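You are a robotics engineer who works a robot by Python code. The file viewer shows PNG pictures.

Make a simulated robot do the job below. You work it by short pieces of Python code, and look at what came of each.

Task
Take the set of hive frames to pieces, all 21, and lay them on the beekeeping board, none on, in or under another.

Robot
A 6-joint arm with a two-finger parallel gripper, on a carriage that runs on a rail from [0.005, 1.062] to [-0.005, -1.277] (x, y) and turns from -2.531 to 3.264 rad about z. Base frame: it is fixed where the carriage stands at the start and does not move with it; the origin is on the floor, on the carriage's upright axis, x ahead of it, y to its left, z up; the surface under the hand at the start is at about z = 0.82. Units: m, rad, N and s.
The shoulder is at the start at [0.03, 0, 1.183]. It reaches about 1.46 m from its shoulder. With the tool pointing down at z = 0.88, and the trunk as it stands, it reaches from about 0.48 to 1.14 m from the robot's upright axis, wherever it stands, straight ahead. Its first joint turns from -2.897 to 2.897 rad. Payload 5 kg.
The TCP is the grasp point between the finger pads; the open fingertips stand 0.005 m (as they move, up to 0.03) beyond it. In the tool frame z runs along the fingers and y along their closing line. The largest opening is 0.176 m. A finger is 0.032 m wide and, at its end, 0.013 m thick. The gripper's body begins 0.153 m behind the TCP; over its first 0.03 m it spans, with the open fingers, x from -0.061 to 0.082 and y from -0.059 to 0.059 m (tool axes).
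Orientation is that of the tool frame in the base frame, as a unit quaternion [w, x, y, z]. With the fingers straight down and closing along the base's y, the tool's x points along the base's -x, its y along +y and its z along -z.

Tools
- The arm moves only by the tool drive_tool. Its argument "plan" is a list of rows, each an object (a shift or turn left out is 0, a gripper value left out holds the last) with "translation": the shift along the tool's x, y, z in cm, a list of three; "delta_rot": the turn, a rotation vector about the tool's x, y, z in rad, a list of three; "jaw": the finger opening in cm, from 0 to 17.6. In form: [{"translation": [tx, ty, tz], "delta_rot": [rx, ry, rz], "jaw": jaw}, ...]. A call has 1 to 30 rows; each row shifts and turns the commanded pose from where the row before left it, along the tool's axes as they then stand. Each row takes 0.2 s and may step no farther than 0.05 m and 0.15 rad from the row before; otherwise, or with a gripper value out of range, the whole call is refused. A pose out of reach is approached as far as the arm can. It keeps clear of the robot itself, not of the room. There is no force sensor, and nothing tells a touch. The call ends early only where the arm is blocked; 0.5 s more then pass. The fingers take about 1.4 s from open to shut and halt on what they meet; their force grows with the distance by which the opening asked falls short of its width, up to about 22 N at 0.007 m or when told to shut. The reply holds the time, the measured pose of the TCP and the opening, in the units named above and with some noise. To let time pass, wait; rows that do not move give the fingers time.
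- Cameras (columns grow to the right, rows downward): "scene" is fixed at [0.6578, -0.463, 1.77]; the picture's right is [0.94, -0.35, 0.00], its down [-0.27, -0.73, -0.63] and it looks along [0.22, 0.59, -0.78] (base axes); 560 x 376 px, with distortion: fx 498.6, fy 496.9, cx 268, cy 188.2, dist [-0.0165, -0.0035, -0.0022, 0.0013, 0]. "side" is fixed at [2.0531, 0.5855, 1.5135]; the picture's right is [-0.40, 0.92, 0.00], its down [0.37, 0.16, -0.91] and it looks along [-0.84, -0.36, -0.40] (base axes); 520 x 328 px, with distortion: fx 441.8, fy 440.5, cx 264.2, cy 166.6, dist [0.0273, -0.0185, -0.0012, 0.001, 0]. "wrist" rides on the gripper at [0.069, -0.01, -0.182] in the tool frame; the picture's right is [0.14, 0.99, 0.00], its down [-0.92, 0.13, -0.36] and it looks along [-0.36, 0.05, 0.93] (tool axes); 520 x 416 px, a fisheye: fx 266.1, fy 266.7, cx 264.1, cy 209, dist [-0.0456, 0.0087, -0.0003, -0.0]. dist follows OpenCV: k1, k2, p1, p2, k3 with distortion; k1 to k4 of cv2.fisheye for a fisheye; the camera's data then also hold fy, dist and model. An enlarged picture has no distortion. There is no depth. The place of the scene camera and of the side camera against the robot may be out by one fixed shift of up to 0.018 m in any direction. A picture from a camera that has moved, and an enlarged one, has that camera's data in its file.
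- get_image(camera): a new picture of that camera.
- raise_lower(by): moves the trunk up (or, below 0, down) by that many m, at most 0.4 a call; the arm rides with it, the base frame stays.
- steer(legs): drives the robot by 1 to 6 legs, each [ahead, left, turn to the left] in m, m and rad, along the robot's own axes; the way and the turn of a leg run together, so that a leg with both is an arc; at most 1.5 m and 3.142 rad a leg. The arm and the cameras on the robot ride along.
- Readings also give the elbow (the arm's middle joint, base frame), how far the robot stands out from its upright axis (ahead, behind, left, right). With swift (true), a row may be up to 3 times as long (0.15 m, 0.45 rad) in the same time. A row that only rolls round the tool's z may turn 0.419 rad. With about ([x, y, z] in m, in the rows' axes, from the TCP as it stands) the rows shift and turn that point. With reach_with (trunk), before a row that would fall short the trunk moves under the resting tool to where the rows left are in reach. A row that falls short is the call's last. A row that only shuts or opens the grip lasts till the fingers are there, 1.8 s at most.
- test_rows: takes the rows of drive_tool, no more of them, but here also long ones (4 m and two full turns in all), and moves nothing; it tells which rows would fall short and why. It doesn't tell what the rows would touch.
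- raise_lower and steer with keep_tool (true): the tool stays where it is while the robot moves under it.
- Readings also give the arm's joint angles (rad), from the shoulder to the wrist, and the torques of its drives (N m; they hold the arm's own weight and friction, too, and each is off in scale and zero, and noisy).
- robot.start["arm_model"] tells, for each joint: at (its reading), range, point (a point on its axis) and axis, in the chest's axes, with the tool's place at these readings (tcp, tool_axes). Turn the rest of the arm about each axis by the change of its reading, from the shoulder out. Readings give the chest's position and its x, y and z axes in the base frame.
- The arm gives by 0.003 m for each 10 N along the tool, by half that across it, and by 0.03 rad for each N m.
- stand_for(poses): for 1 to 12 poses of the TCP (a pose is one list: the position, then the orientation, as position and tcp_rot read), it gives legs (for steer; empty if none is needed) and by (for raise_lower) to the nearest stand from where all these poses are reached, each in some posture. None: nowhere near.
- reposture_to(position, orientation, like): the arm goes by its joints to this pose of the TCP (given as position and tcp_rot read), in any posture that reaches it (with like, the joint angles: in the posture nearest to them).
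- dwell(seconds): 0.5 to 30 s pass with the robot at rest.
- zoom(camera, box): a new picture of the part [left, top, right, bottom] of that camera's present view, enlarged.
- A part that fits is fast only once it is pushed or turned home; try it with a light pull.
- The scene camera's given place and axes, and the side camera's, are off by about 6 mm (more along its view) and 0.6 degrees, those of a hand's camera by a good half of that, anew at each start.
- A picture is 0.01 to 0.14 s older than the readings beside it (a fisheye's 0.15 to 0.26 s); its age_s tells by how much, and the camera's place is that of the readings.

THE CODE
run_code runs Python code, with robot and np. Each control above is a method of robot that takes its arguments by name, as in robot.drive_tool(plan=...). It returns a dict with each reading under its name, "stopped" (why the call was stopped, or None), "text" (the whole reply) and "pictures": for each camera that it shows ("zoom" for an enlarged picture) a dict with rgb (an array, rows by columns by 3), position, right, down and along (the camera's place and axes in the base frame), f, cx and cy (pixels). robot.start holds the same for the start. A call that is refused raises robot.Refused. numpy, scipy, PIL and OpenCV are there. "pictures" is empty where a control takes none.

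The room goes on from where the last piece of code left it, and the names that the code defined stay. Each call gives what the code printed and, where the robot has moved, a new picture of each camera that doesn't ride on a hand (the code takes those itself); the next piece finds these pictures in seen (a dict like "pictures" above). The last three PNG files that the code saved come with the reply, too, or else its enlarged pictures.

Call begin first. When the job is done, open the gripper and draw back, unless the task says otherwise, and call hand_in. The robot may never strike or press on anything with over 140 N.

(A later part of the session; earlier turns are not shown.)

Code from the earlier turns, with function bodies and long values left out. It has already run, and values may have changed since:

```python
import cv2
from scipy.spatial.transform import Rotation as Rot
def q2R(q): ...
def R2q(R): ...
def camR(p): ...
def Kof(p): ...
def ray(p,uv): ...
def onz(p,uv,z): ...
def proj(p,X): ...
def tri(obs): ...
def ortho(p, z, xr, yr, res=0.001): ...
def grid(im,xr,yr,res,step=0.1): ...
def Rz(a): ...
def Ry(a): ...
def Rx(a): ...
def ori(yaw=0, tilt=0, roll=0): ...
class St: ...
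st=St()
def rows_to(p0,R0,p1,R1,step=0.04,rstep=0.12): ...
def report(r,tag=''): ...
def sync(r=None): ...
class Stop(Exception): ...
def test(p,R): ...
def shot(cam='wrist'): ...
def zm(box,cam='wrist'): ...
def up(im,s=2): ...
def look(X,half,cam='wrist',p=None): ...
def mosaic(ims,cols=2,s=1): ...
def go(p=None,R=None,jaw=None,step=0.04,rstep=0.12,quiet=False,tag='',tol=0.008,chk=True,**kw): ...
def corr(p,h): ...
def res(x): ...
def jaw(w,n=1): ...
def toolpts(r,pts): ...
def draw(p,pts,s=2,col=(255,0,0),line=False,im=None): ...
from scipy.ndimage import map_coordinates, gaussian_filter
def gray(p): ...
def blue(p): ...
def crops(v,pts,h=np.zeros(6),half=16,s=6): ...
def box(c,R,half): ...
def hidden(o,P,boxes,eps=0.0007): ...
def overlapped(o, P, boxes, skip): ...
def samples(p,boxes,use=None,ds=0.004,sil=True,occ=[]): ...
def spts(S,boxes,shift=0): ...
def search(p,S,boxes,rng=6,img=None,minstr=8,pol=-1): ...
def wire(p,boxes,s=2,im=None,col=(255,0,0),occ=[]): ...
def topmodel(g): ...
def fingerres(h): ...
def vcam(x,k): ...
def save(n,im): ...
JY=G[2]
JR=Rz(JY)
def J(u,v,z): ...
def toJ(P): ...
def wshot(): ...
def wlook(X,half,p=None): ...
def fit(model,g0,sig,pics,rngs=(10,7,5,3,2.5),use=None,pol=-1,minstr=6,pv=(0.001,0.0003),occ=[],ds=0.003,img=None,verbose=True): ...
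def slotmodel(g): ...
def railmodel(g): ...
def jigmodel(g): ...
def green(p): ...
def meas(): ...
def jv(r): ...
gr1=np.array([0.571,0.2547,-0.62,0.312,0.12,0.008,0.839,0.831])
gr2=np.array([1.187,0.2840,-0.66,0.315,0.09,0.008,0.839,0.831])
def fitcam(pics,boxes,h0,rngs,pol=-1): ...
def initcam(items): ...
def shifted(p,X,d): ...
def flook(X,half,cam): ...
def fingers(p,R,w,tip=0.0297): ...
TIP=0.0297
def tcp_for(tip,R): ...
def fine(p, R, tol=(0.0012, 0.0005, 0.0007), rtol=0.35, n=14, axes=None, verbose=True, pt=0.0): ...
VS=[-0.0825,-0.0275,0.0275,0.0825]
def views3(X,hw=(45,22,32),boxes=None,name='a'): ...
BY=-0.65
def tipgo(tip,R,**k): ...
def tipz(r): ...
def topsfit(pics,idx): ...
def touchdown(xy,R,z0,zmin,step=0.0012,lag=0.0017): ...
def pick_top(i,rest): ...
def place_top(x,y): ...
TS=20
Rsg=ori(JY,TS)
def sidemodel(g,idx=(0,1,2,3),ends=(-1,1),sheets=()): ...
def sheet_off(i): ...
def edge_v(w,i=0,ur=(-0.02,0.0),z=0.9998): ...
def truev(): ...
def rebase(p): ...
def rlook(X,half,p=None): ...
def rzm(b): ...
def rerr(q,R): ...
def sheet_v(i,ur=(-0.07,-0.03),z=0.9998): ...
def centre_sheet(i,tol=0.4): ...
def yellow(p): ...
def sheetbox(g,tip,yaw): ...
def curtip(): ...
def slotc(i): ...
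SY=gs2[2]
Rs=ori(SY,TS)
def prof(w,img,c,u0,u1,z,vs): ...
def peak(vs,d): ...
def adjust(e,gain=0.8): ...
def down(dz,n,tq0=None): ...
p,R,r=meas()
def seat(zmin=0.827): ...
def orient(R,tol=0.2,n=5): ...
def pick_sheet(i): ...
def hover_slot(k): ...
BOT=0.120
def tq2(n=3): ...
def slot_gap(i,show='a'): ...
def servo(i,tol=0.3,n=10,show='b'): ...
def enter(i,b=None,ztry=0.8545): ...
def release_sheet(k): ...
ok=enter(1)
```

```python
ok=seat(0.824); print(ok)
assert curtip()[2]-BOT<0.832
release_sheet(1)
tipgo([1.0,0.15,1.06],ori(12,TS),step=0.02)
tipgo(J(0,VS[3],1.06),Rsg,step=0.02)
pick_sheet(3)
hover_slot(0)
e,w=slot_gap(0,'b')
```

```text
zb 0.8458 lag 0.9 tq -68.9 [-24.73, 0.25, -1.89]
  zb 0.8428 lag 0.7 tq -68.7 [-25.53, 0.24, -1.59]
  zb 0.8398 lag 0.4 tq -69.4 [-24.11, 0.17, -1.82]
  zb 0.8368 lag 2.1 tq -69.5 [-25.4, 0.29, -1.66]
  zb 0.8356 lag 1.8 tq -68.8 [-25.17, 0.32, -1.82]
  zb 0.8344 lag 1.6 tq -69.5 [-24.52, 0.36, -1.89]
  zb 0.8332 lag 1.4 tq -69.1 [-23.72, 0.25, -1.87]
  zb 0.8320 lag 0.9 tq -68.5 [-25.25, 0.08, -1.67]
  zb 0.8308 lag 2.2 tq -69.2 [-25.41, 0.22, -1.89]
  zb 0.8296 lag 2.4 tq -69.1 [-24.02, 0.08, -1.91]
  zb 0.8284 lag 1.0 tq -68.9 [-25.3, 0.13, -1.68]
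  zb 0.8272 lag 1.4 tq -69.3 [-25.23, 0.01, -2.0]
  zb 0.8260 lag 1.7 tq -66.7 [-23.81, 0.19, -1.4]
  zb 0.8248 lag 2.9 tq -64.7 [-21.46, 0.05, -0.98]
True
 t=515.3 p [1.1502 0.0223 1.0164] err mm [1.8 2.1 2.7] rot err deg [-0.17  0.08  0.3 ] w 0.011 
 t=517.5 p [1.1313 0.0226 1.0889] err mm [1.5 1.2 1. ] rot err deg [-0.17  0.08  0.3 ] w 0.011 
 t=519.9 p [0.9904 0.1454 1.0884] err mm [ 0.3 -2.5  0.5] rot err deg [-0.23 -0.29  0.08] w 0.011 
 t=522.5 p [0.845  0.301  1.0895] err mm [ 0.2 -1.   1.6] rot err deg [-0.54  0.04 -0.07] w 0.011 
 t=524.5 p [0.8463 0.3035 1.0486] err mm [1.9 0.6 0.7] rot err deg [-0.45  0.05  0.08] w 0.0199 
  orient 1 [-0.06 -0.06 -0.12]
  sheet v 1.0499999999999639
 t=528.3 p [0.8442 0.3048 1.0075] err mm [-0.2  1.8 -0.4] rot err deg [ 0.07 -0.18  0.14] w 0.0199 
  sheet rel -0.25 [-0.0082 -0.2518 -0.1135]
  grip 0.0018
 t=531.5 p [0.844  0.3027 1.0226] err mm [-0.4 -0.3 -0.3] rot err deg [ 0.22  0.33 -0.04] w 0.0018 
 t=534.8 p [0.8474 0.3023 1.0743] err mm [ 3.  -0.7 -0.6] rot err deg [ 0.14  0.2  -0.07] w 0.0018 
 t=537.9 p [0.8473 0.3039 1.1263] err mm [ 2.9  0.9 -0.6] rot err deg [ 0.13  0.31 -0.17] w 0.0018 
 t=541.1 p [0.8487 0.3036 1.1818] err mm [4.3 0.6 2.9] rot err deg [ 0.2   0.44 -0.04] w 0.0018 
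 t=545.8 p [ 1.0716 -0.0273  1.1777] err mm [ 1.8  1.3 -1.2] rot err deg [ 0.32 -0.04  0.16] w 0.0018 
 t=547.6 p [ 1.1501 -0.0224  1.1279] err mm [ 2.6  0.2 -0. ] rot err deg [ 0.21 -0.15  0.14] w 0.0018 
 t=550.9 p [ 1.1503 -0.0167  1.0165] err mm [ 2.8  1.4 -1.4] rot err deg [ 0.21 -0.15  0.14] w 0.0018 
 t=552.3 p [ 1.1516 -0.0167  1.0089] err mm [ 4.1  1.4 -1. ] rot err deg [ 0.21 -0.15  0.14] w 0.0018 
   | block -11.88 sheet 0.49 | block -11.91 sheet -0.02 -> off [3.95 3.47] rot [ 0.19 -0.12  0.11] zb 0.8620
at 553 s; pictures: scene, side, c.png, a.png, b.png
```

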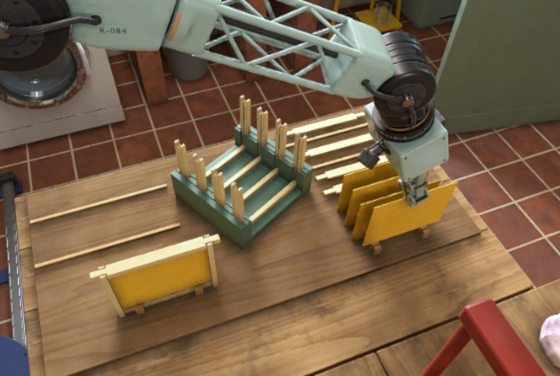

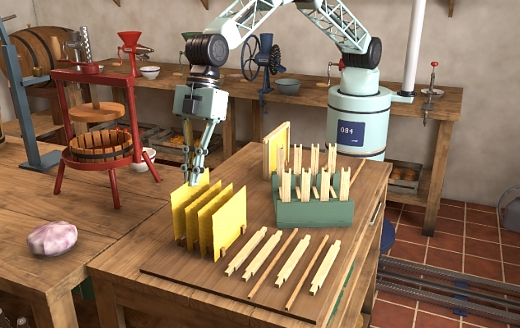

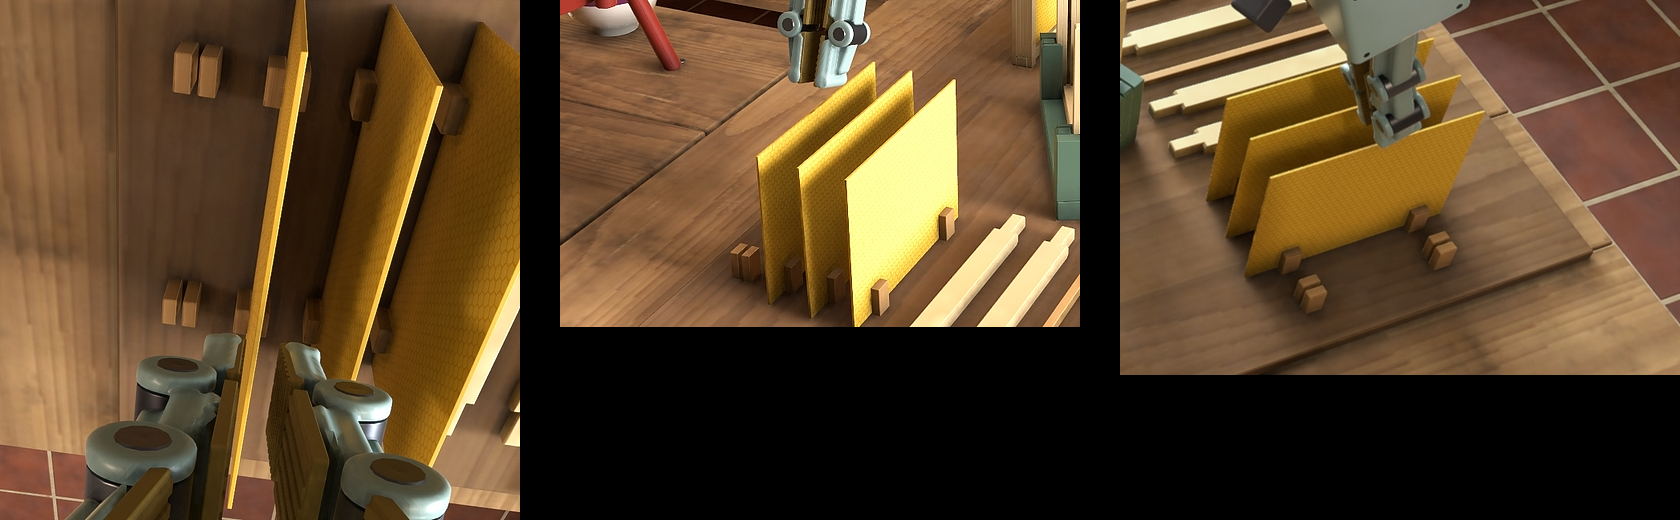

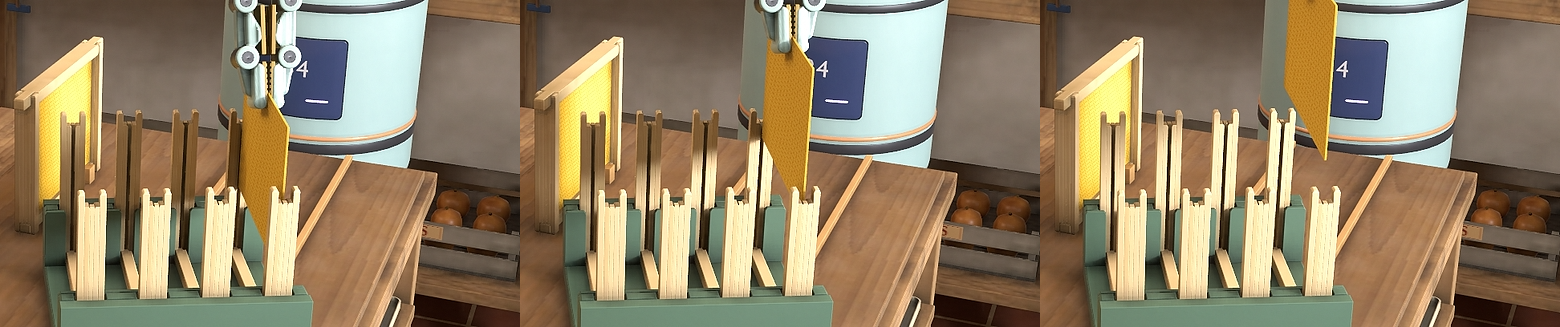

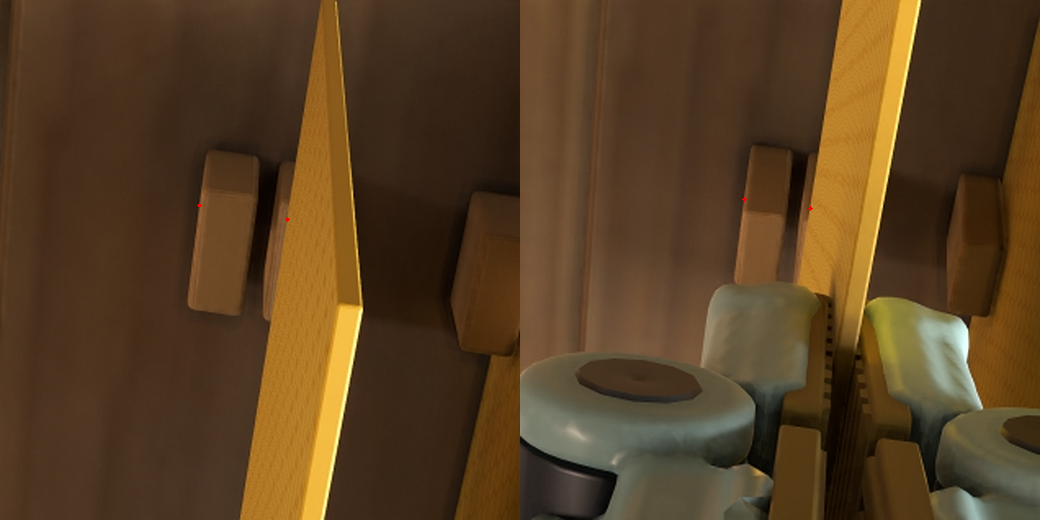

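```python
st.p=st.p+[0.003,0,0]
go(st.p-[0.003,0.002,0],step=0.002)
servo(0,0.6)
go(st.p-[0,0,0.004],step=0.002); servo(0,0.6)
ok=enter(0); print(ok)
```

```text
t=553.5 p [ 1.1467 -0.0205  1.0102] err mm [-0.8 -0.4  0.3] rot err deg [ 0.32 -0.28  0.16] w 0.0018 
   | block -11.37 sheet -1.49 | block -11.34 sheet -1.94 -> off [1.46 0.98] rot [ 0.23 -0.09  0.14] zb 0.8620
   | block -12.27 sheet -2.36 | block -12.24 sheet -2.84 -> off [1.49 0.98] rot [ 0.23 -0.09  0.14] zb 0.8620
   | block -12.09 sheet -3.08 | block -12.12 sheet -3.62 -> off [0.59 0.08] rot [ 0.29 -0.15  0.11] zb 0.8620
 t=556.6 p [ 1.1474 -0.0204  1.0057] err mm [-0.1  1.5 -0.2] rot err deg [ 0.21 -0.15 -0.19] w 0.0018 
   | block -12.09 sheet -3.53 | block -12.03 sheet -3.92 -> off [ 0.14 -0.31] rot [ 0.19 -0.06  0.16] zb 0.8580
   | block -11.70 sheet -3.59 | block -11.58 sheet -3.98 -> off [-0.31 -0.82] rot [ 0.22 -0.02  0.19] zb 0.8545
   | block -11.46 sheet -3.65 | block -11.49 sheet -3.20 -> off [-0.61 -0.13] rot [ 0.21 -0.14  0.6 ] zb 0.8545
   | block -11.10 sheet -3.38 | block -11.16 sheet -2.93 -> off [-0.7  -0.19] rot [ 0.21 -0.14  0.6 ] zb 0.8545
   | block -11.04 sheet -2.54 | block -11.16 sheet -3.11 -> off [ 0.08 -0.37] rot [ 0.2  -0.07  0.07] zb 0.8545
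   | block -10.98 sheet -2.48 | block -11.10 sheet -3.05 -> off [ 0.08 -0.37] rot [ 0.2  -0.07  0.07] zb 0.8545
   | block -11.94 sheet -2.93 | block -12.00 sheet -2.45 -> off [0.59 1.13] rot [ 0.21 -0.08  0.62] zb 0.8545
   | block -12.93 sheet -3.68 | block -12.75 sheet -2.99 -> off [0.83 1.34] rot [ 0.19 -0.03  0.73] zb 0.8545
   | block -12.42 sheet -3.92 | block -12.24 sheet -4.19 -> off [ 0.08 -0.37] rot [ 0.17 -0.05  0.23] zb 0.8545
   | block -12.36 sheet -3.80 | block -12.18 sheet -4.07 -> off [ 0.14 -0.31] rot [ 0.18 -0.05  0.23] zb 0.8545
   | block -12.30 sheet -3.74 | block -12.12 sheet -4.01 -> off [ 0.14 -0.31] rot [ 0.18 -0.05  0.23] zb 0.8545
   | block -12.18 sheet -3.53 | block -12.30 sheet -4.07 -> off [ 0.23 -0.19] rot [ 0.22 -0.01  0.1 ] zb 0.8526
   dtq [ 0.5 -0.6 -0.1  0.3 -0.  -0.1  0.1]
   | block -12.24 sheet -3.62 | block -12.30 sheet -4.13 -> off [ 0.2  -0.25] rot [ 0.24 -0.47  0.11] zb 0.8507
   dtq [ 0.7  2.1  0.   2.1 -0.1  0.4  0.2]
  on the blocks; again
   | block -12.75 sheet -3.62 | block -12.84 sheet -4.16 -> off [0.71 0.26] rot [ 0.18 -0.07  0.1 ] zb 0.8545
   | block -13.14 sheet -3.98 | block -13.17 sheet -4.55 -> off [0.74 0.2 ] rot [ 0.18 -0.07  0.1 ] zb 0.8545
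   | block -12.66 sheet -4.70 | block -12.57 sheet -4.16 -> off [-0.46 -0.01] rot [ 0.24 -0.08  0.69] zb 0.8545
   | block -12.45 sheet -4.55 | block -12.36 sheet -3.98 -> off [-0.52 -0.04] rot [ 0.23 -0.08  0.69] zb 0.8545
   | block -12.33 sheet -4.04 | block -12.30 sheet -4.46 -> off [-0.13 -0.58] rot [ 0.14 -0.11  0.16] zb 0.8545
   | block -12.12 sheet -3.77 | block -12.15 sheet -4.22 -> off [-0.07 -0.49] rot [ 0.15 -0.02  0.12] zb 0.8545
   | block -12.84 sheet -3.59 | block -12.69 sheet -3.89 -> off [0.83 0.38] rot [ 0.19 -0.15  0.22] zb 0.8545
   | block -13.23 sheet -4.01 | block -13.08 sheet -4.31 -> off [0.8  0.35] rot [ 0.19 -0.15  0.22] zb 0.8545
   | block -12.33 sheet -4.31 | block -12.42 sheet -4.88 -> off [-0.4  -0.88] rot [ 0.17 -0.17  0.09] zb 0.8545
   | block -12.00 sheet -4.04 | block -12.12 sheet -3.65 -> off [-0.46  0.05] rot [ 0.3  -0.19  0.59] zb 0.8545
   | block -12.60 sheet -4.43 | block -12.72 sheet -4.04 -> off [-0.25  0.26] rot [ 0.1  -0.06  0.58] zb 0.8526
   dtq [-0.1 -0.6  1.  -0.1  0.1  0.   0.1]
   | block -12.60 sheet -4.46 | block -12.72 sheet -4.16 -> off [-0.28  0.14] rot [ 0.21 -0.02  0.6 ] zb 0.8507
   dtq [-0.1  2.5  0.4  3.3  0.   0.8 -0. ]
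  on the blocks; again
   | block -12.09 sheet -4.40 | block -12.09 sheet -3.89 -> off [-0.73 -0.22] rot [ 0.15 -0.12  0.66] zb 0.8545
   | block -11.46 sheet -3.38 | block -11.34 sheet -3.77 -> off [-0.34 -0.85] rot [ 0.22 -0.09  0.21] zb 0.8545
   | block -11.85 sheet -2.78 | block -12.03 sheet -3.47 -> off [0.65 0.14] rot [ 0.25 -0.12  0.06] zb 0.8545
   | block -12.33 sheet -3.68 | block -12.45 sheet -3.32 -> off [0.23 0.71] rot [0.22 0.02 0.59] zb 0.8545
   | block -12.63 sheet -3.98 | block -12.75 sheet -3.59 -> off [0.23 0.74] rot [0.21 0.02 0.59] zb 0.8545
   | block -12.39 sheet -3.65 | block -12.66 sheet -4.37 -> off [ 0.32 -0.13] rot [ 0.25 -0.08  0.02] zb 0.8545
   | block -12.54 sheet -3.74 | block -12.81 sheet -4.46 -> off [ 0.38 -0.07] rot [ 0.25 -0.08  0.02] zb 0.8545
   | block -12.27 sheet -4.73 | block -12.15 sheet -4.07 -> off [-0.88 -0.34] rot [ 0.16 -0.11  0.7 ] zb 0.8545
   | block -11.67 sheet -3.53 | block -11.73 sheet -4.04 -> off [-0.28 -0.73] rot [0.23 0.01 0.13] zb 0.8545
   | block -11.40 sheet -3.17 | block -11.43 sheet -3.68 -> off [-0.19 -0.67] rot [0.23 0.01 0.13] zb 0.8545
   | block -12.42 sheet -3.50 | block -12.60 sheet -3.14 -> off [0.5  1.04] rot [ 0.2  -0.11  0.57] zb 0.8526
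   dtq [ 0.3  0.3 -1.   0.3  0.1  0.  -0.1]
   | block -12.60 sheet -3.74 | block -12.72 sheet -3.32 -> off [0.44 0.98] rot [ 0.16 -0.31  0.59] zb 0.8507
   dtq [-0.4  3.3 -0.8  2.1  0.1  0.6 -0. ]
  on the blocks; again
   | block -12.15 sheet -3.47 | block -12.27 sheet -3.08 -> off [0.26 0.77] rot [0.2  0.01 0.59] zb 0.8545
   | block -11.70 sheet -3.92 | block -11.70 sheet -3.38 -> off [-0.64 -0.1 ] rot [ 0.17 -0.    0.66] zb 0.8545
   | block -11.52 sheet -2.96 | block -11.67 sheet -3.50 -> off [ 0.14 -0.25] rot [ 0.23 -0.07  0.09] zb 0.8545
   | block -11.67 sheet -3.11 | block -11.73 sheet -3.62 -> off [ 0.14 -0.31] rot [ 0.21 -0.04  0.13] zb 0.8526
   dtq [ 0.2 -0.4  0.2  0.4  0.1  0.  -0.2]
   | block -12.57 sheet -3.83 | block -12.54 sheet -4.49 -> off [ 0.32 -0.37] rot [ 0.16 -0.28  0.16] zb 0.8507
   dtq [ 0.4  3.  -0.6  1.5  0.   0.5 -0.1]
   | block -12.30 sheet -3.74 | block -12.27 sheet -4.25 -> off [ 0.14 -0.4 ] rot [ 0.15 -0.46  0.17] zb 0.8488
   dtq [-0.3  5.9 -0.2  3.8 -0.   0.5 -0. ]
  on the blocks; again
False
at 613 s; pictures: scene, side, b.png, a.png
```

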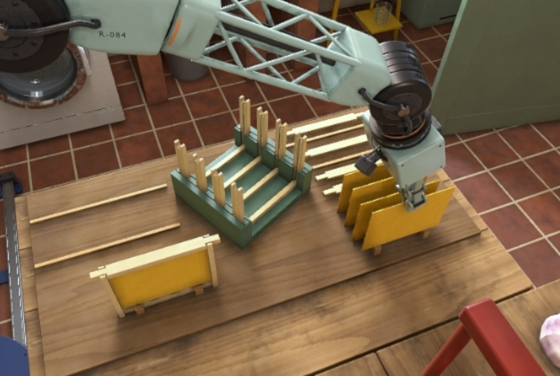

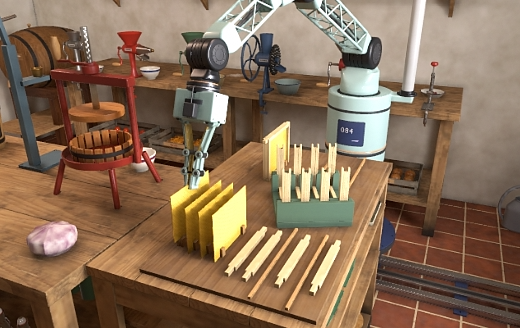

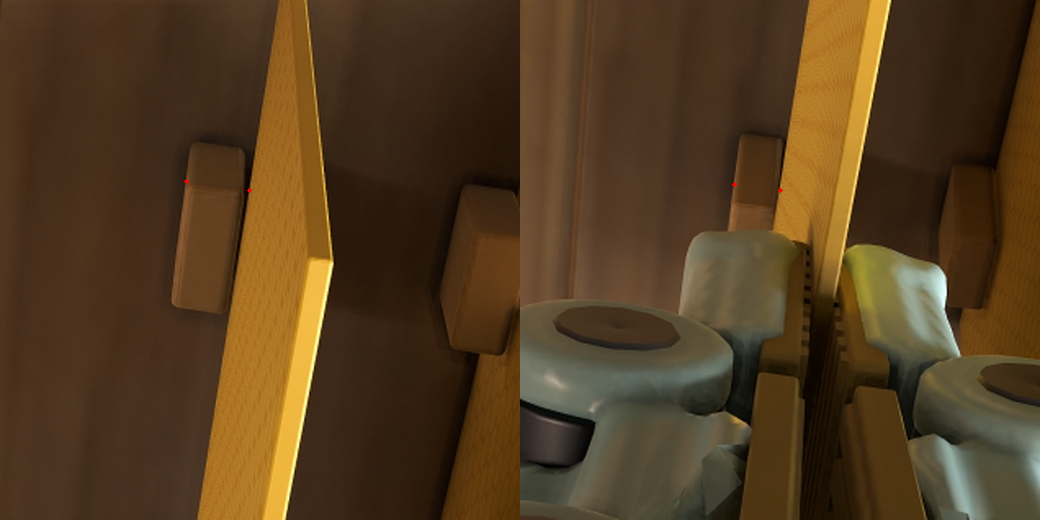

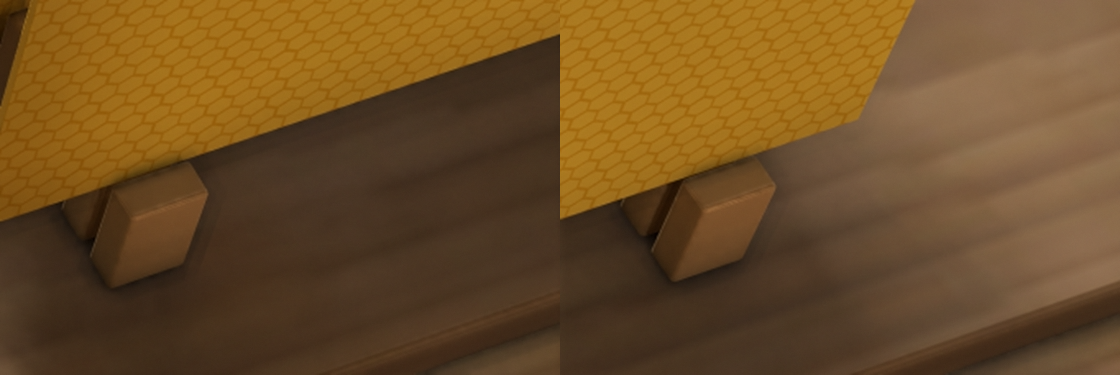

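```python
go(st.p+[0,0,0.0025],quiet=True,chk=False)
b=np.array([-1,-69.3,0,-24.8,0.1,-1.85,0.2])
print(np.round(tq2()-b,1))
for k in range(5):
    e,w=slot_gap(0,'b'); t=tq2(); print('   dtq',np.round(t-b,1))
    if e.min()>-0.12 and e.max()<0.65: break
    go(st.p+[0,0.0004 if e.mean()<0.25 else -0.0004,0],quiet=True,chk=False)
c=slotc(0)
save('a',mosaic([flook(c+[s,0,0.855],16,'scene')['rgb'] for s in(-0.06,0.06)]))
```

```text
[-0.4  3.6  0.2  2.   0.2  0.5  0.1]
   | block -11.88 sheet -3.35 | block -11.79 sheet -3.71 -> off [ 0.11 -0.34] rot [ 0.19 -0.43  0.19] zb 0.8513
   dtq [-0.2  3.5  0.2  2.5  0.2  0.6  0.1]
   | block -11.49 sheet -2.99 | block -11.40 sheet -3.32 -> off [ 0.08 -0.34] rot [ 0.19 -0.45  0.19] zb 0.8513
   dtq [-0.9  3.9 -0.4  2.   0.1  0.8  0. ]
   | block -11.10 sheet -2.60 | block -11.04 sheet -2.96 -> off [ 0.08 -0.34] rot [ 0.19 -0.47  0.19] zb 0.8513
   dtq [-0.3  3.6  0.4  2.2  0.   0.8  0.1]
   | block -10.71 sheet -2.21 | block -10.65 sheet -2.57 -> off [ 0.08 -0.34] rot [ 0.19 -0.46  0.19] zb 0.8513
   dtq [0.6 3.1 0.6 1.9 0.1 0.8 0.1]
   | block -11.49 sheet -2.57 | block -11.46 sheet -3.35 -> off [ 0.5  -0.31] rot [ 0.13 -0.38  0.15] zb 0.8513
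   dtq [-0.1  1.5  0.1  1.   0.2 -0.1  0. ]
at 627 s; pictures: scene, side, b.png, a.png
```

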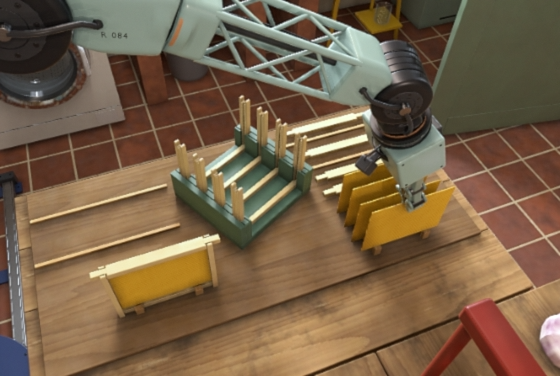

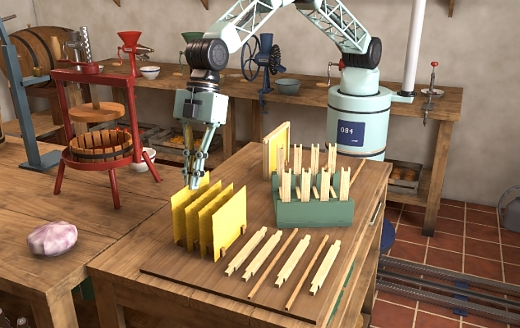

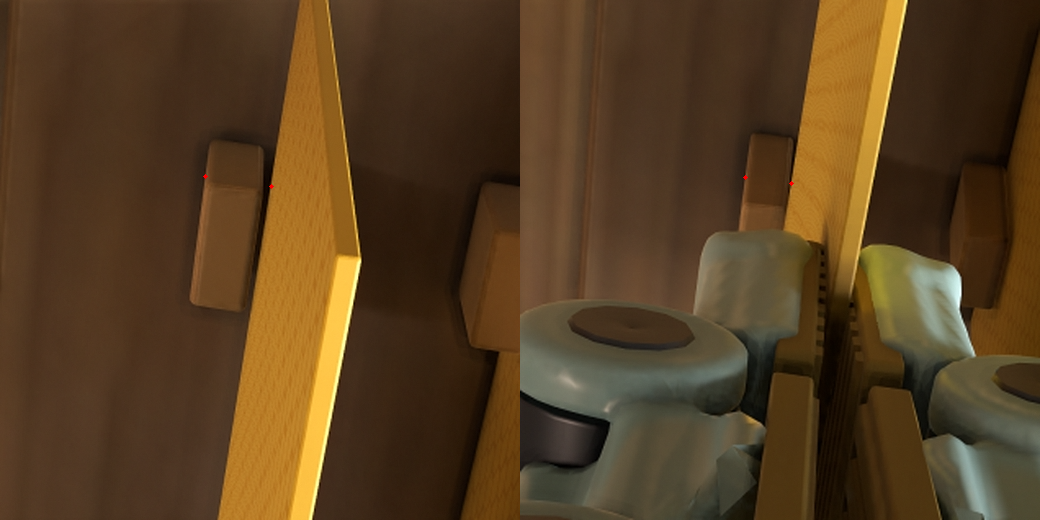

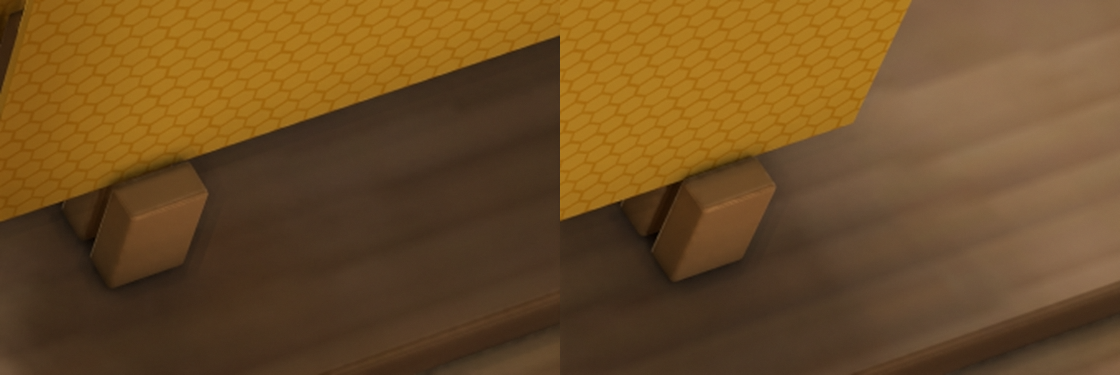

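```python
e,w=slot_gap(0,'b'); print('   dtq',np.round(tq2()-b,1))
if e[1]<-0.12:
    tipgo(curtip(),Rz(0.35)@st.R,quiet=True,chk=False)
    e,w=slot_gap(0,'b'); print('   dtq',np.round(tq2()-b,1))
for k in range(2):
    go(st.p-[0,0,0.0012],quiet=True,chk=False); t=tq2(); e,w=slot_gap(0,'b'); print('   dtq',np.round(t-b,1))
    if t[1]-b[1]>2.5: break
save('a',mosaic([flook(c+[s,0,0.855],16,'scene')['rgb'] for s in(-0.06,0.06)]))
```

```text
| block -10.92 sheet -1.88 | block -11.04 sheet -2.72 -> off [ 0.62 -0.1 ] rot [ 0.19 -0.07  0.1 ] zb 0.8513
   dtq [ 0.  -0.   0.5 -0.   0.2  0.   0.1]
   | block -11.94 sheet -3.02 | block -12.06 sheet -3.86 -> off [ 0.5  -0.22] rot [ 0.01 -0.05  0.14] zb 0.8501
   dtq [-0.9  0.6  0.4 -0.5  0.3  0.1  0.1]
   | block -11.85 sheet -2.96 | block -11.64 sheet -3.53 -> off [ 0.47 -0.31] rot [0.08 0.04 0.29] zb 0.8489
   dtq [-0.6  0.3  0.2 -0.2  0.3  0.1  0.2]
at 634 s; pictures: scene, side, b.png, a.png
```

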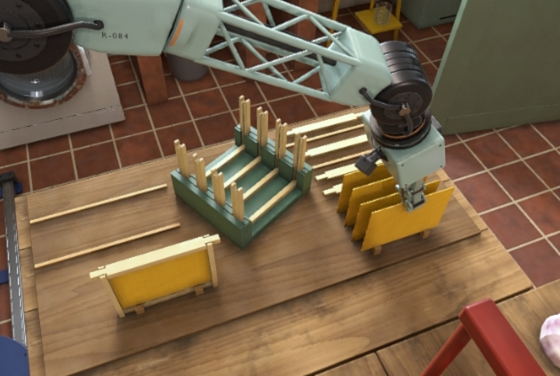

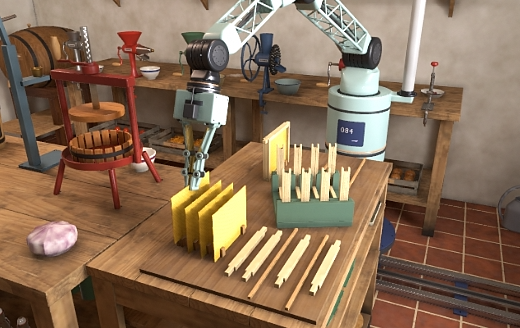

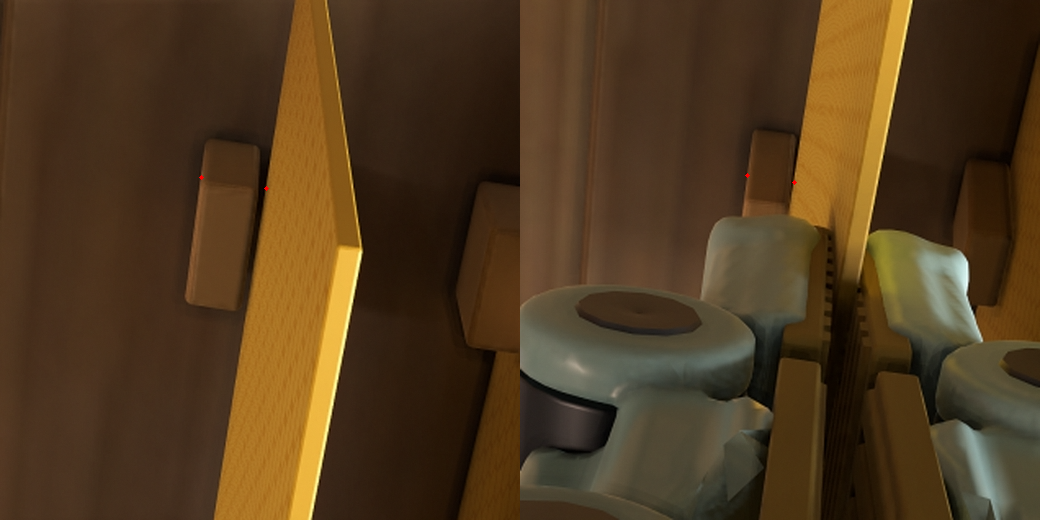

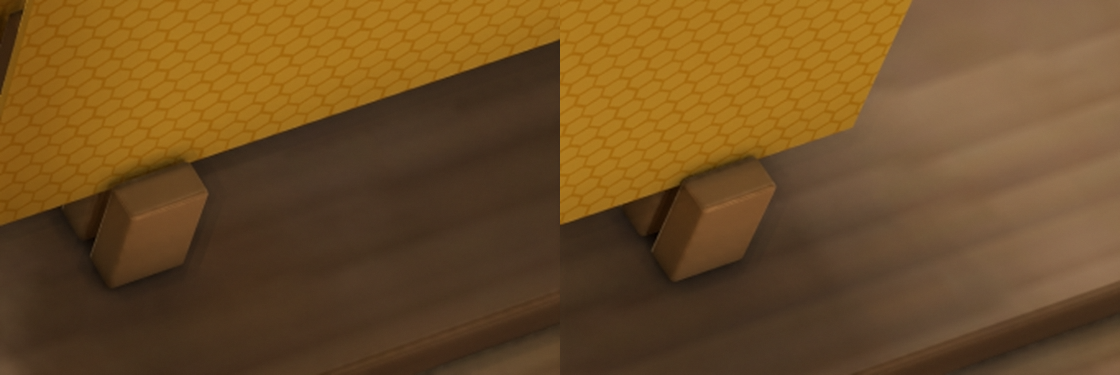

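```python
go(st.p+[0,-0.0015,-0.002],quiet=True,chk=False,step=0.001)
ok=seat(0.823); print(ok)
assert curtip()[2]-BOT<0.832
release_sheet(0)
```

```text
zb 0.8439 lag -1.4 tq -68.7 [-25.14, 0.31, -1.76]
  zb 0.8409 lag 0.2 tq -68.9 [-24.99, 0.39, -1.61]
  zb 0.8379 lag 0.4 tq -68.9 [-25.5, 0.2, -1.56]
  zb 0.8367 lag -0.3 tq -69.2 [-26.01, 0.25, -1.62]
  zb 0.8355 lag 0.1 tq -68.5 [-25.32, 0.35, -1.68]
  zb 0.8343 lag -0.0 tq -69.1 [-24.97, 0.32, -1.51]
  zb 0.8331 lag -0.1 tq -69.0 [-25.61, 0.41, -1.5]
  zb 0.8319 lag 0.7 tq -69.0 [-25.47, 0.28, -1.49]
  zb 0.8307 lag -0.4 tq -69.9 [-25.64, 0.23, -1.58]
  zb 0.8295 lag -0.7 tq -69.4 [-25.32, 0.29, -1.49]
  zb 0.8283 lag -0.0 tq -69.6 [-25.64, 0.34, -1.73]
  zb 0.8271 lag 0.3 tq -66.7 [-23.34, -0.01, -0.98]
  zb 0.8259 lag 1.9 tq -65.0 [-21.27, 0.23, -0.12]
True
 t=658.5 p [ 1.1474 -0.0204  1.0145] err mm [-0.1  0.4 -0.3] rot err deg [0.19 0.08 0.05] w 0.0108 
 t=660.7 p [ 1.1318 -0.0179  1.089 ] err mm [2.  0.7 1.1] rot err deg [ 0.17 -0.04  0.36] w 0.0108
at 661 s; pictures: scene, side, c.png
```

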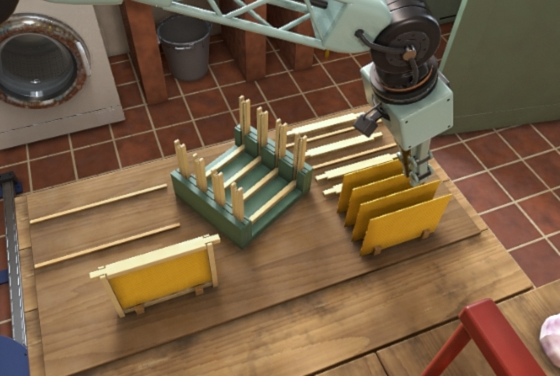

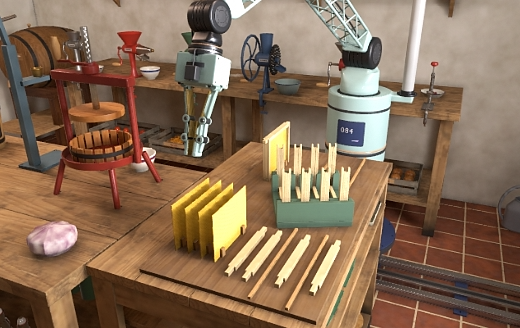

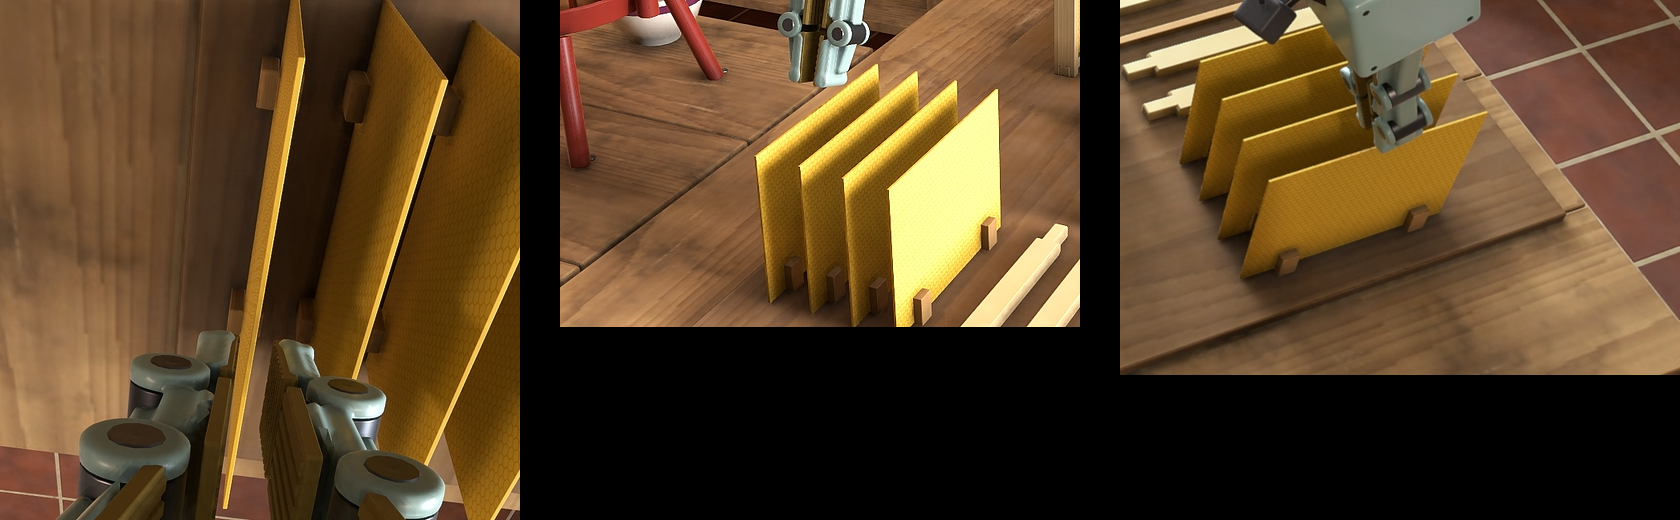

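```python
ZB=0.8325
def boxpts(lo,hi,d=0.006):
    ax=[np.linspace(l,h,max(2,int((h-l)/d)+1)) for l,h in zip(lo,hi)]
    P=np.array(np.meshgrid(*ax,indexing='ij')).reshape(3,-1).T
    m=((np.abs(P-lo)<1e-9)|(np.abs(P-hi)<1e-9)).any(1); return P[m]
def grip_pts(w):
    G={}; h=w/2; F=[];K=[]
    for s in(-1,1):
        for (x,t,z0,z1),L in[((0.016,0.013,0.012,0.0297),F),((0.016,0.021,-0.006,0.014),K),((0.021,0.028,-0.08,-0.004),K)]:
            y=sorted([s*h,s*(h+t)]); L.append(boxpts(np.array([-x,y[0],z0]),np.array([x,y[1],z1]),0.004))
        y=sorted([s*h,s*0.059]); K.append(boxpts(np.array([-0.02,y[0],-0.153]),np.array([0.02,y[1],-0.08])))
    G['tips']=np.vstack(F);G['fingers']=np.vstack(K)
    G['body']=boxpts(np.array([-0.062,-0.06,-0.26]),np.array([0.062,0.06,-0.153]),0.008)
    G['stub']=boxpts(np.array([-0.085,-0.025,-0.24]),np.array([-0.06,0.025,-0.185]),0.008)
    G['cam']=boxpts(np.array([0.06,-0.035,-0.235]),np.array([0.108,0.015,-0.17]))
    G['wrist']=boxpts(np.array([-0.07,-0.085,-0.41]),np.array([0.07,0.085,-0.26]),0.012)
    return G
I3=np.eye(3); RB=Rz(BY)
OB={'board':box([0.881,0.172,ZB-0.05],RB,[0.47,0.229,0.05]),'table':box([0.88,0.1,0.77],I3,[0.5,0.31,0.05]),
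    'sample':box([0.657,0.03,ZB+0.075],RB,[0.1,0.013,0.075]),'sampletop':box([0.657,0.03,ZB+0.156],RB,[0.117,0.012,0.007]),
    'cleat1':box([0.598,0.03,ZB+0.009],RB,[0.009,0.02,0.009]),'cleat2':box([0.718,0.03,ZB+0.009],RB,[0.009,0.02,0.009]),
    'sheets':box([1.16,0.039,ZB+0.071],RB,[0.096,0.068,0.071]),
    'jigfloor':box(J(0,0,ZB+0.008),JR,[0.115,0.111,0.008]),'wallN':box(J(-0.1,0,ZB+0.04),JR,[0.015,0.111,0.04]),'wallF':box(J(0.1,0,ZB+0.04),JR,[0.015,0.111,0.04])}
for k,b_ in enumerate(railmodel(gr1)+railmodel(gr2)): OB['rail%d'%k]=b_
for k,(x_,y_) in enumerate([(1.18,0.203),(1.175,0.157),(1.17,0.284),(1.16,0.366)]): OB['top%d'%k]=box([x_,y_,ZB+0.0055],RB,[0.116,0.011,0.0055])
for i in range(4):
    for e in(-1,1): OB['side%d%s'%(i,'N' if e<0 else 'F')]=box(J(e*0.094,VS[i],0.93),JR,[0.005,0.012,0.081])
def sdist(P,b):
    c,R,h=b; q=np.abs((P-c)@R)-h
    return (np.linalg.norm(np.maximum(q,0),axis=1)+np.minimum(q.max(1),0)).min()
def clear(tip,R,w,skip=(),held=None,lim=0.02,obs=None):
    G=grip_pts(w)
    if held is not None: G['held']=held
    p=tcp_for(tip,R); out=[]
    for gn,P in G.items():
        W=p+P@R.T
        for on,b in (obs or OB).items():
            if on in skip: continue
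            d=sdist(W,b)
            if d<lim: out.append((round(d*1000),gn,on))
    return sorted(out)
def sb_tip(i,e,th,zapex=0.988,prot=0.0005):
    return J(e*0.094+0.005+prot-0.016*np.cos(np.radians(th)),VS[i],zapex-0.016*np.sin(np.radians(th)))
def sb_rel(i,e,th):
    # the bar in the tool frame
    R=ori(JY,th); p=tcp_for(sb_tip(i,e,th),R); c,Rb,h=OB['side%d%s'%(i,'N' if e<0 else 'F')]
    return R.T@(c-p),R.T@Rb,h
def place_pose(rel,cx,cy,yaw,th,z=ZB+0.005):
    R=ori(yaw,th-90); p=np.array([cx,cy,z])-R@rel[0]
    return p+R[:,2]*TIP,R,box([cx,cy,z],R@rel[1],rel[2])
PLAN=[(3,-1,55,0.515,0.362,BY),(2,-1,55,0.512,0.2795,BY),(1,-1,55,0.512,0.2315,BY),(0,-1,48,0.512,0.159,BY),
      (0,1,55,0.615,0.106,BY),(1,1,55,0.715,-0.026,BY),(2,1,55,0.438,0.042,-90+BY),(3,1,55,0.488,0.042,-90+BY)]
obs=dict(OB)
for i,e,th,cx,cy,yaw in PLAN:
    n='side%d%s'%(i,'N' if e<0 else 'F'); rel=sb_rel(i,e,th)
    print(n,'pick',clear(sb_tip(i,e,th),ori(JY,th),0.034,skip=[n],obs=obs,lim=0.03))
    tip,R,bx=place_pose(rel,cx,cy,yaw,th); del obs[n]
    print('   place',tip,clear(tip,R,0.031,obs=obs,skip=['table'],lim=0.025)); obs[n]=bx
    print('   ',robot.stand_for(poses=[list(tcp_for(tip,R))+R2q(R),list(tcp_for(sb_tip(i,e,th),ori(JY,th)))+R2q(ori(JY,th))])['text'].replace('\n','; '))
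```

```text
side3N pick [(6, 'fingers', 'side2N'), (13, 'tips', 'side2N')]
   place [0.5599 0.3615 0.8412] [(0, 'tips', 'board'), (8, 'fingers', 'rail1'), (12, 'fingers', 'board'), (14, 'tips', 'rail1')]
    legs: []; by: 0.0
side2N pick [(6, 'fingers', 'side1N'), (13, 'tips', 'side1N')]
   place [0.5569 0.279  0.8412] [(0, 'tips', 'board'), (3, 'tips', 'rail1'), (6, 'fingers', 'rail1'), (12, 'fingers', 'board')]
    legs: []; by: 0.0
side1N pick [(5, 'cam', 'sampletop'), (6, 'fingers', 'side0N'), (13, 'tips', 'side0N'), (18, 'cam', 'sample')]
   place [0.5569 0.231  0.8412] [(-1, 'tips', 'board'), (2, 'fingers', 'side2N'), (4, 'tips', 'rail0'), (6, 'fingers', 'rail0'), (7, 'tips', 'side2N'), (12, 'fingers', 'board')]
    legs: []; by: 0.0
side0N pick [(23, 'fingers', 'sampletop')]
   place [0.5581 0.1585 0.8427] [(0, 'tips', 'board'), (4, 'tips', 'rail0'), (5, 'fingers', 'rail0'), (11, 'fingers', 'board'), (21, 'fingers', 'side1N')]
    legs: []; by: 0.0
side0F pick [(6, 'fingers', 'side1F'), (13, 'tips', 'side1F')]
   place [0.6599 0.1055 0.8412] [(-1, 'tips', 'board'), (4, 'body', 'sampletop'), (4, 'fingers', 'sample'), (5, 'fingers', 'sampletop'), (12, 'body', 'sample'), (12, 'fingers', 'board'), (19, 'fingers', 'cleat2')]
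    legs: []; by: 0.0
side1F pick [(6, 'fingers', 'side2F'), (13, 'tips', 'side2F')]
   place [ 0.7599 -0.0265  0.8412] [(0, 'tips', 'board'), (6, 'fingers', 'sample'), (12, 'fingers', 'board'), (14, 'tips', 'sample'), (22, 'tips', 'cleat2')]
    legs: []; by: 0.0
side2F pick [(6, 'fingers', 'side3F'), (13, 'tips', 'side3F')]
   place [ 0.4375 -0.0029  0.8412] [(0, 'tips', 'board'), (12, 'fingers', 'board')]
    legs: []; by: 0.0
side3F pick []
   place [ 0.4875 -0.0029  0.8412] [(0, 'tips', 'board'), (3, 'fingers', 'side2F'), (9, 'tips', 'side2F'), (12, 'fingers', 'board')]
    legs: []; by: 0.0
at 661 s; pictures: scene, side
```

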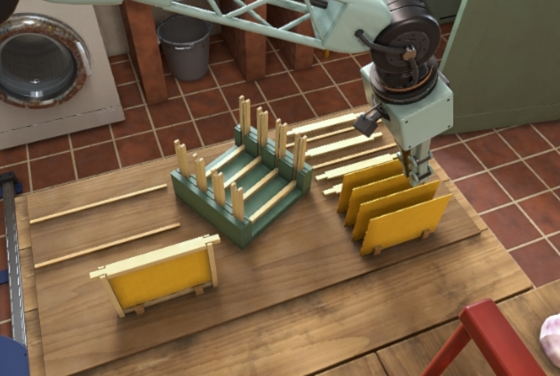

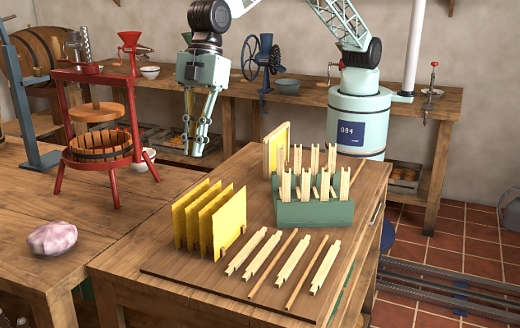

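```python
PLAN=[(3,-1,55,0.515,0.362,BY),(2,-1,55,0.508,0.274,BY),(1,-1,49,0.590,0.236,BY),(0,-1,48,0.512,0.155,BY),
      (0,1,55,0.635,0.110,6),(1,1,55,0.715,-0.024,-7),(2,1,55,0.438,0.042,-90+BY),(3,1,55,0.497,0.042,-90+BY)]
obs=dict(OB)
for i,e,th,cx,cy,yaw in PLAN:
    n='side%d%s'%(i,'N' if e<0 else 'F'); rel=sb_rel(i,e,th)
    print(n,'pick',clear(sb_tip(i,e,th),ori(JY,th),0.034,skip=[n],obs=obs,lim=0.03))
    tip,R,bx=place_pose(rel,cx,cy,yaw,th); del obs[n]
    hp=boxpts(-rel[2],rel[2],0.004)@rel[1].T+rel[0]
    print('   place',tip,clear(tip,R,0.031,obs=obs,skip=['table','board'],lim=0.025,held=hp)); obs[n]=bx
def planview(obs,name):
    s=1500; im=np.full((int(0.56*s),int(1.02*s),3),255,np.uint8)
    for n,(c,R,h) in obs.items():
        P=np.array([[a,b,d] for a in(-1,1) for b in(-1,1) for d in(-1,1)])*h@R.T+c
        uv=np.c_[(P[:,0]-0.37)*s,(0.45-P[:,1])*s].astype(np.int32); cv2.polylines(im,[cv2.convexHull(uv)],True,(200,0,0) if n[:4] in('side','bott') else (0,0,0),1)
    save(name,im)
planview(obs,'a')
```

```text
side3N pick [(6, 'fingers', 'side2N'), (13, 'tips', 'side2N')]
   place [0.5599 0.3615 0.8412] [(8, 'fingers', 'rail1'), (14, 'tips', 'rail1')]
side2N pick [(6, 'fingers', 'side1N'), (13, 'tips', 'side1N')]
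   place [0.5529 0.2735 0.8412] [(6, 'fingers', 'rail1'), (9, 'tips', 'rail1')]
side1N pick [(5, 'fingers', 'side0N'), (13, 'tips', 'side0N'), (30, 'cam', 'sampletop')]
   place [0.6359 0.2355 0.8425] [(5, 'fingers', 'rail0'), (9, 'tips', 'rail0'), (11, 'fingers', 'wallN'), (13, 'held', 'side2N')]
side0N pick [(23, 'fingers', 'sampletop')]
   place [0.5581 0.1545 0.8427] [(5, 'fingers', 'rail0'), (8, 'tips', 'rail0'), (24, 'held', 'rail0')]
side0F pick [(6, 'fingers', 'side1F'), (13, 'tips', 'side1F')]
   place [0.6796 0.1147 0.8412] [(19, 'fingers', 'sample'), (23, 'fingers', 'sampletop'), (24, 'held', 'side0N'), (25, 'body', 'sampletop')]
side1F pick [(6, 'fingers', 'side2F'), (13, 'tips', 'side2F')]
   place [ 0.7596 -0.0295  0.8412] [(9, 'fingers', 'sample'), (16, 'tips', 'sample'), (19, 'held', 'sample'), (21, 'held', 'cleat2')]
side2F pick [(6, 'fingers', 'side3F'), (13, 'tips', 'side3F')]
   place [ 0.4375 -0.0029  0.8412] [(21, 'held', 'side0N')]
side3F pick []
   place [ 0.4965 -0.0029  0.8412] [(11, 'fingers', 'side2F'), (18, 'tips', 'side2F'), (20, 'held', 'side0N')]
at 661 s; pictures: a.png
```

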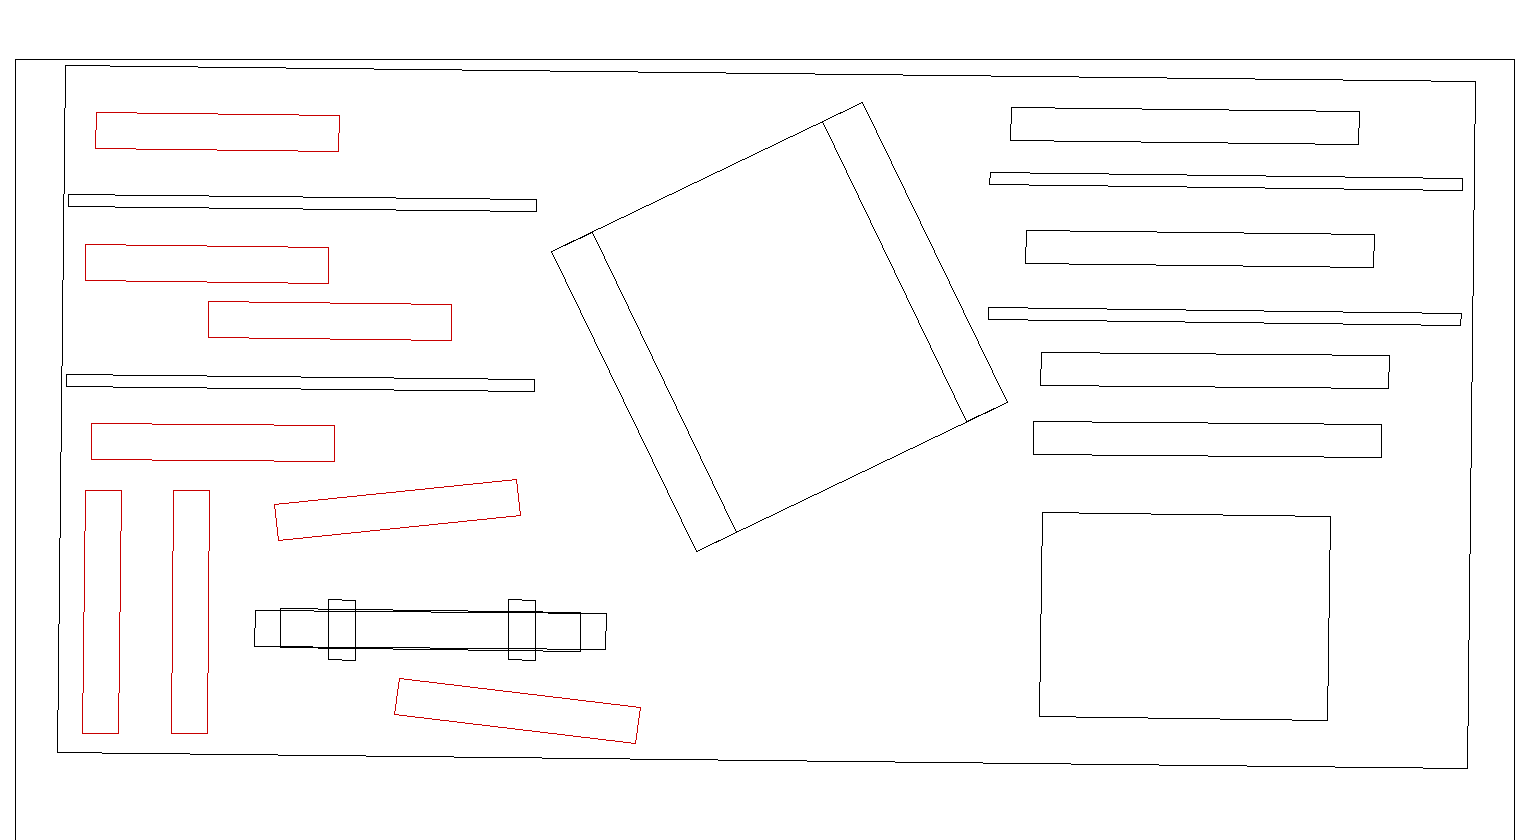

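```python
def path_clear(t0,R0,t1,R1,w,skip=(),held=None,lim=0.02,n=12):
    rv=Rot.from_matrix(R0.T@R1).as_rotvec(); worst={}
    for s in np.linspace(0,1,n):
        for d,gn,on in clear(t0+(np.array(t1)-t0)*s,R0@Rot.from_rotvec(rv*s).as_matrix(),w,skip,held,lim):
            worst[(gn,on)]=min(d,worst.get((gn,on),99))
    return sorted((d,)+k for k,d in worst.items())
def safego(tip,R,held=None,skip=(),need=12,**k):
    c=path_clear(curtip(),st.R,np.array(tip,float),R,st.jaw/100 if held is None else 0.024,skip,held,lim=0.03)
    if c and c[0][0]<need: raise Stop('clearance %s'%c)
    r=tipgo(tip,R,**k); 
    return r
jaw(3.4)
th=55; Rk=ori(JY,th); t=sb_tip(3,-1,th)
safego([0.95,0.15,1.10],Rsg,step=0.03)
safego(t+[-0.03,-0.014,0.12],Rsg,step=0.03)
print(test(tcp_for(t-Rk[:,2]*0.07+[0,0,0.04],Rk),Rk))
r=safego(t-Rk[:,2]*0.07+[0,0,0.04],Rk,step=0.02,rstep=0.05); print(r['joint angles'])
r=safego(t-Rk[:,2]*0.045,Rk,step=0.008); meas()
w=rlook(J(-0.094,0.04,0.96),90)
names_=lambda: [n for n in OB if n.startswith('side') and abs(OB[n][0][2]-0.93)<0.01]
save('a',wire(w,sidemodel([0,0,0,0.094,0.010,0.024,1.0105,0.9997,0.0056]),2))
save('b',flook(st.p-Rk[:,2]*0.12,100,'scene')['rgb'])
```

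```text
t=663.5 p [0.9388 0.1461 1.1285] err mm [-2.   0.5  0.6] rot err deg [-0.13 -0.09 -0.25] w 0.0342 
 t=665.5 p [0.7264 0.2479 1.1225] err mm [-0.4  2.2 -0.3] rot err deg [ 0.1  -0.31  0.17] w 0.0342 
would fall short: row 3 (row 3: joint 3, 6 at its end (1 is at the shoulder); short by 0.007 m and 0.052 rad; the last pose is in reach with the trunk moved by -0.05 m; with reach_with the robot looks for a place from which the rows are in reach)
Traceback (most recent call last):
  File "code63", line 17, in <module>
    r=safego(t-Rk[:,2]*0.07+[0,0,0.04],Rk,step=0.02,rstep=0.05); print(r['joint angles'])
  File "code63", line 10, in safego
    r=tipgo(tip,R,**k);
  File "code26", line 4, in tipgo
    def tipgo(tip,R,**k): return go(tcp_for(tip,R),R,**k)
                                 ~~^^^^^^^^^^^^^^^^^^^^^^
  File "code7", line 7, in go
    if 'every row is in reach' not in t: raise Stop('TEST: '+t)
                                         ^^^^^^^^^^^^^^^^^^^^^^
Stop: TEST: would fall short: row 4 (row 4: joint 3, 6 at its end (1 is at the shoulder); short by 0.007 m and 0.07 rad; the last pose is in reach with the trunk moved by -0.05 m; with reach_with the robot looks for a place from which the rows are in reach)
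at 665 s; pictures: scene, side
```

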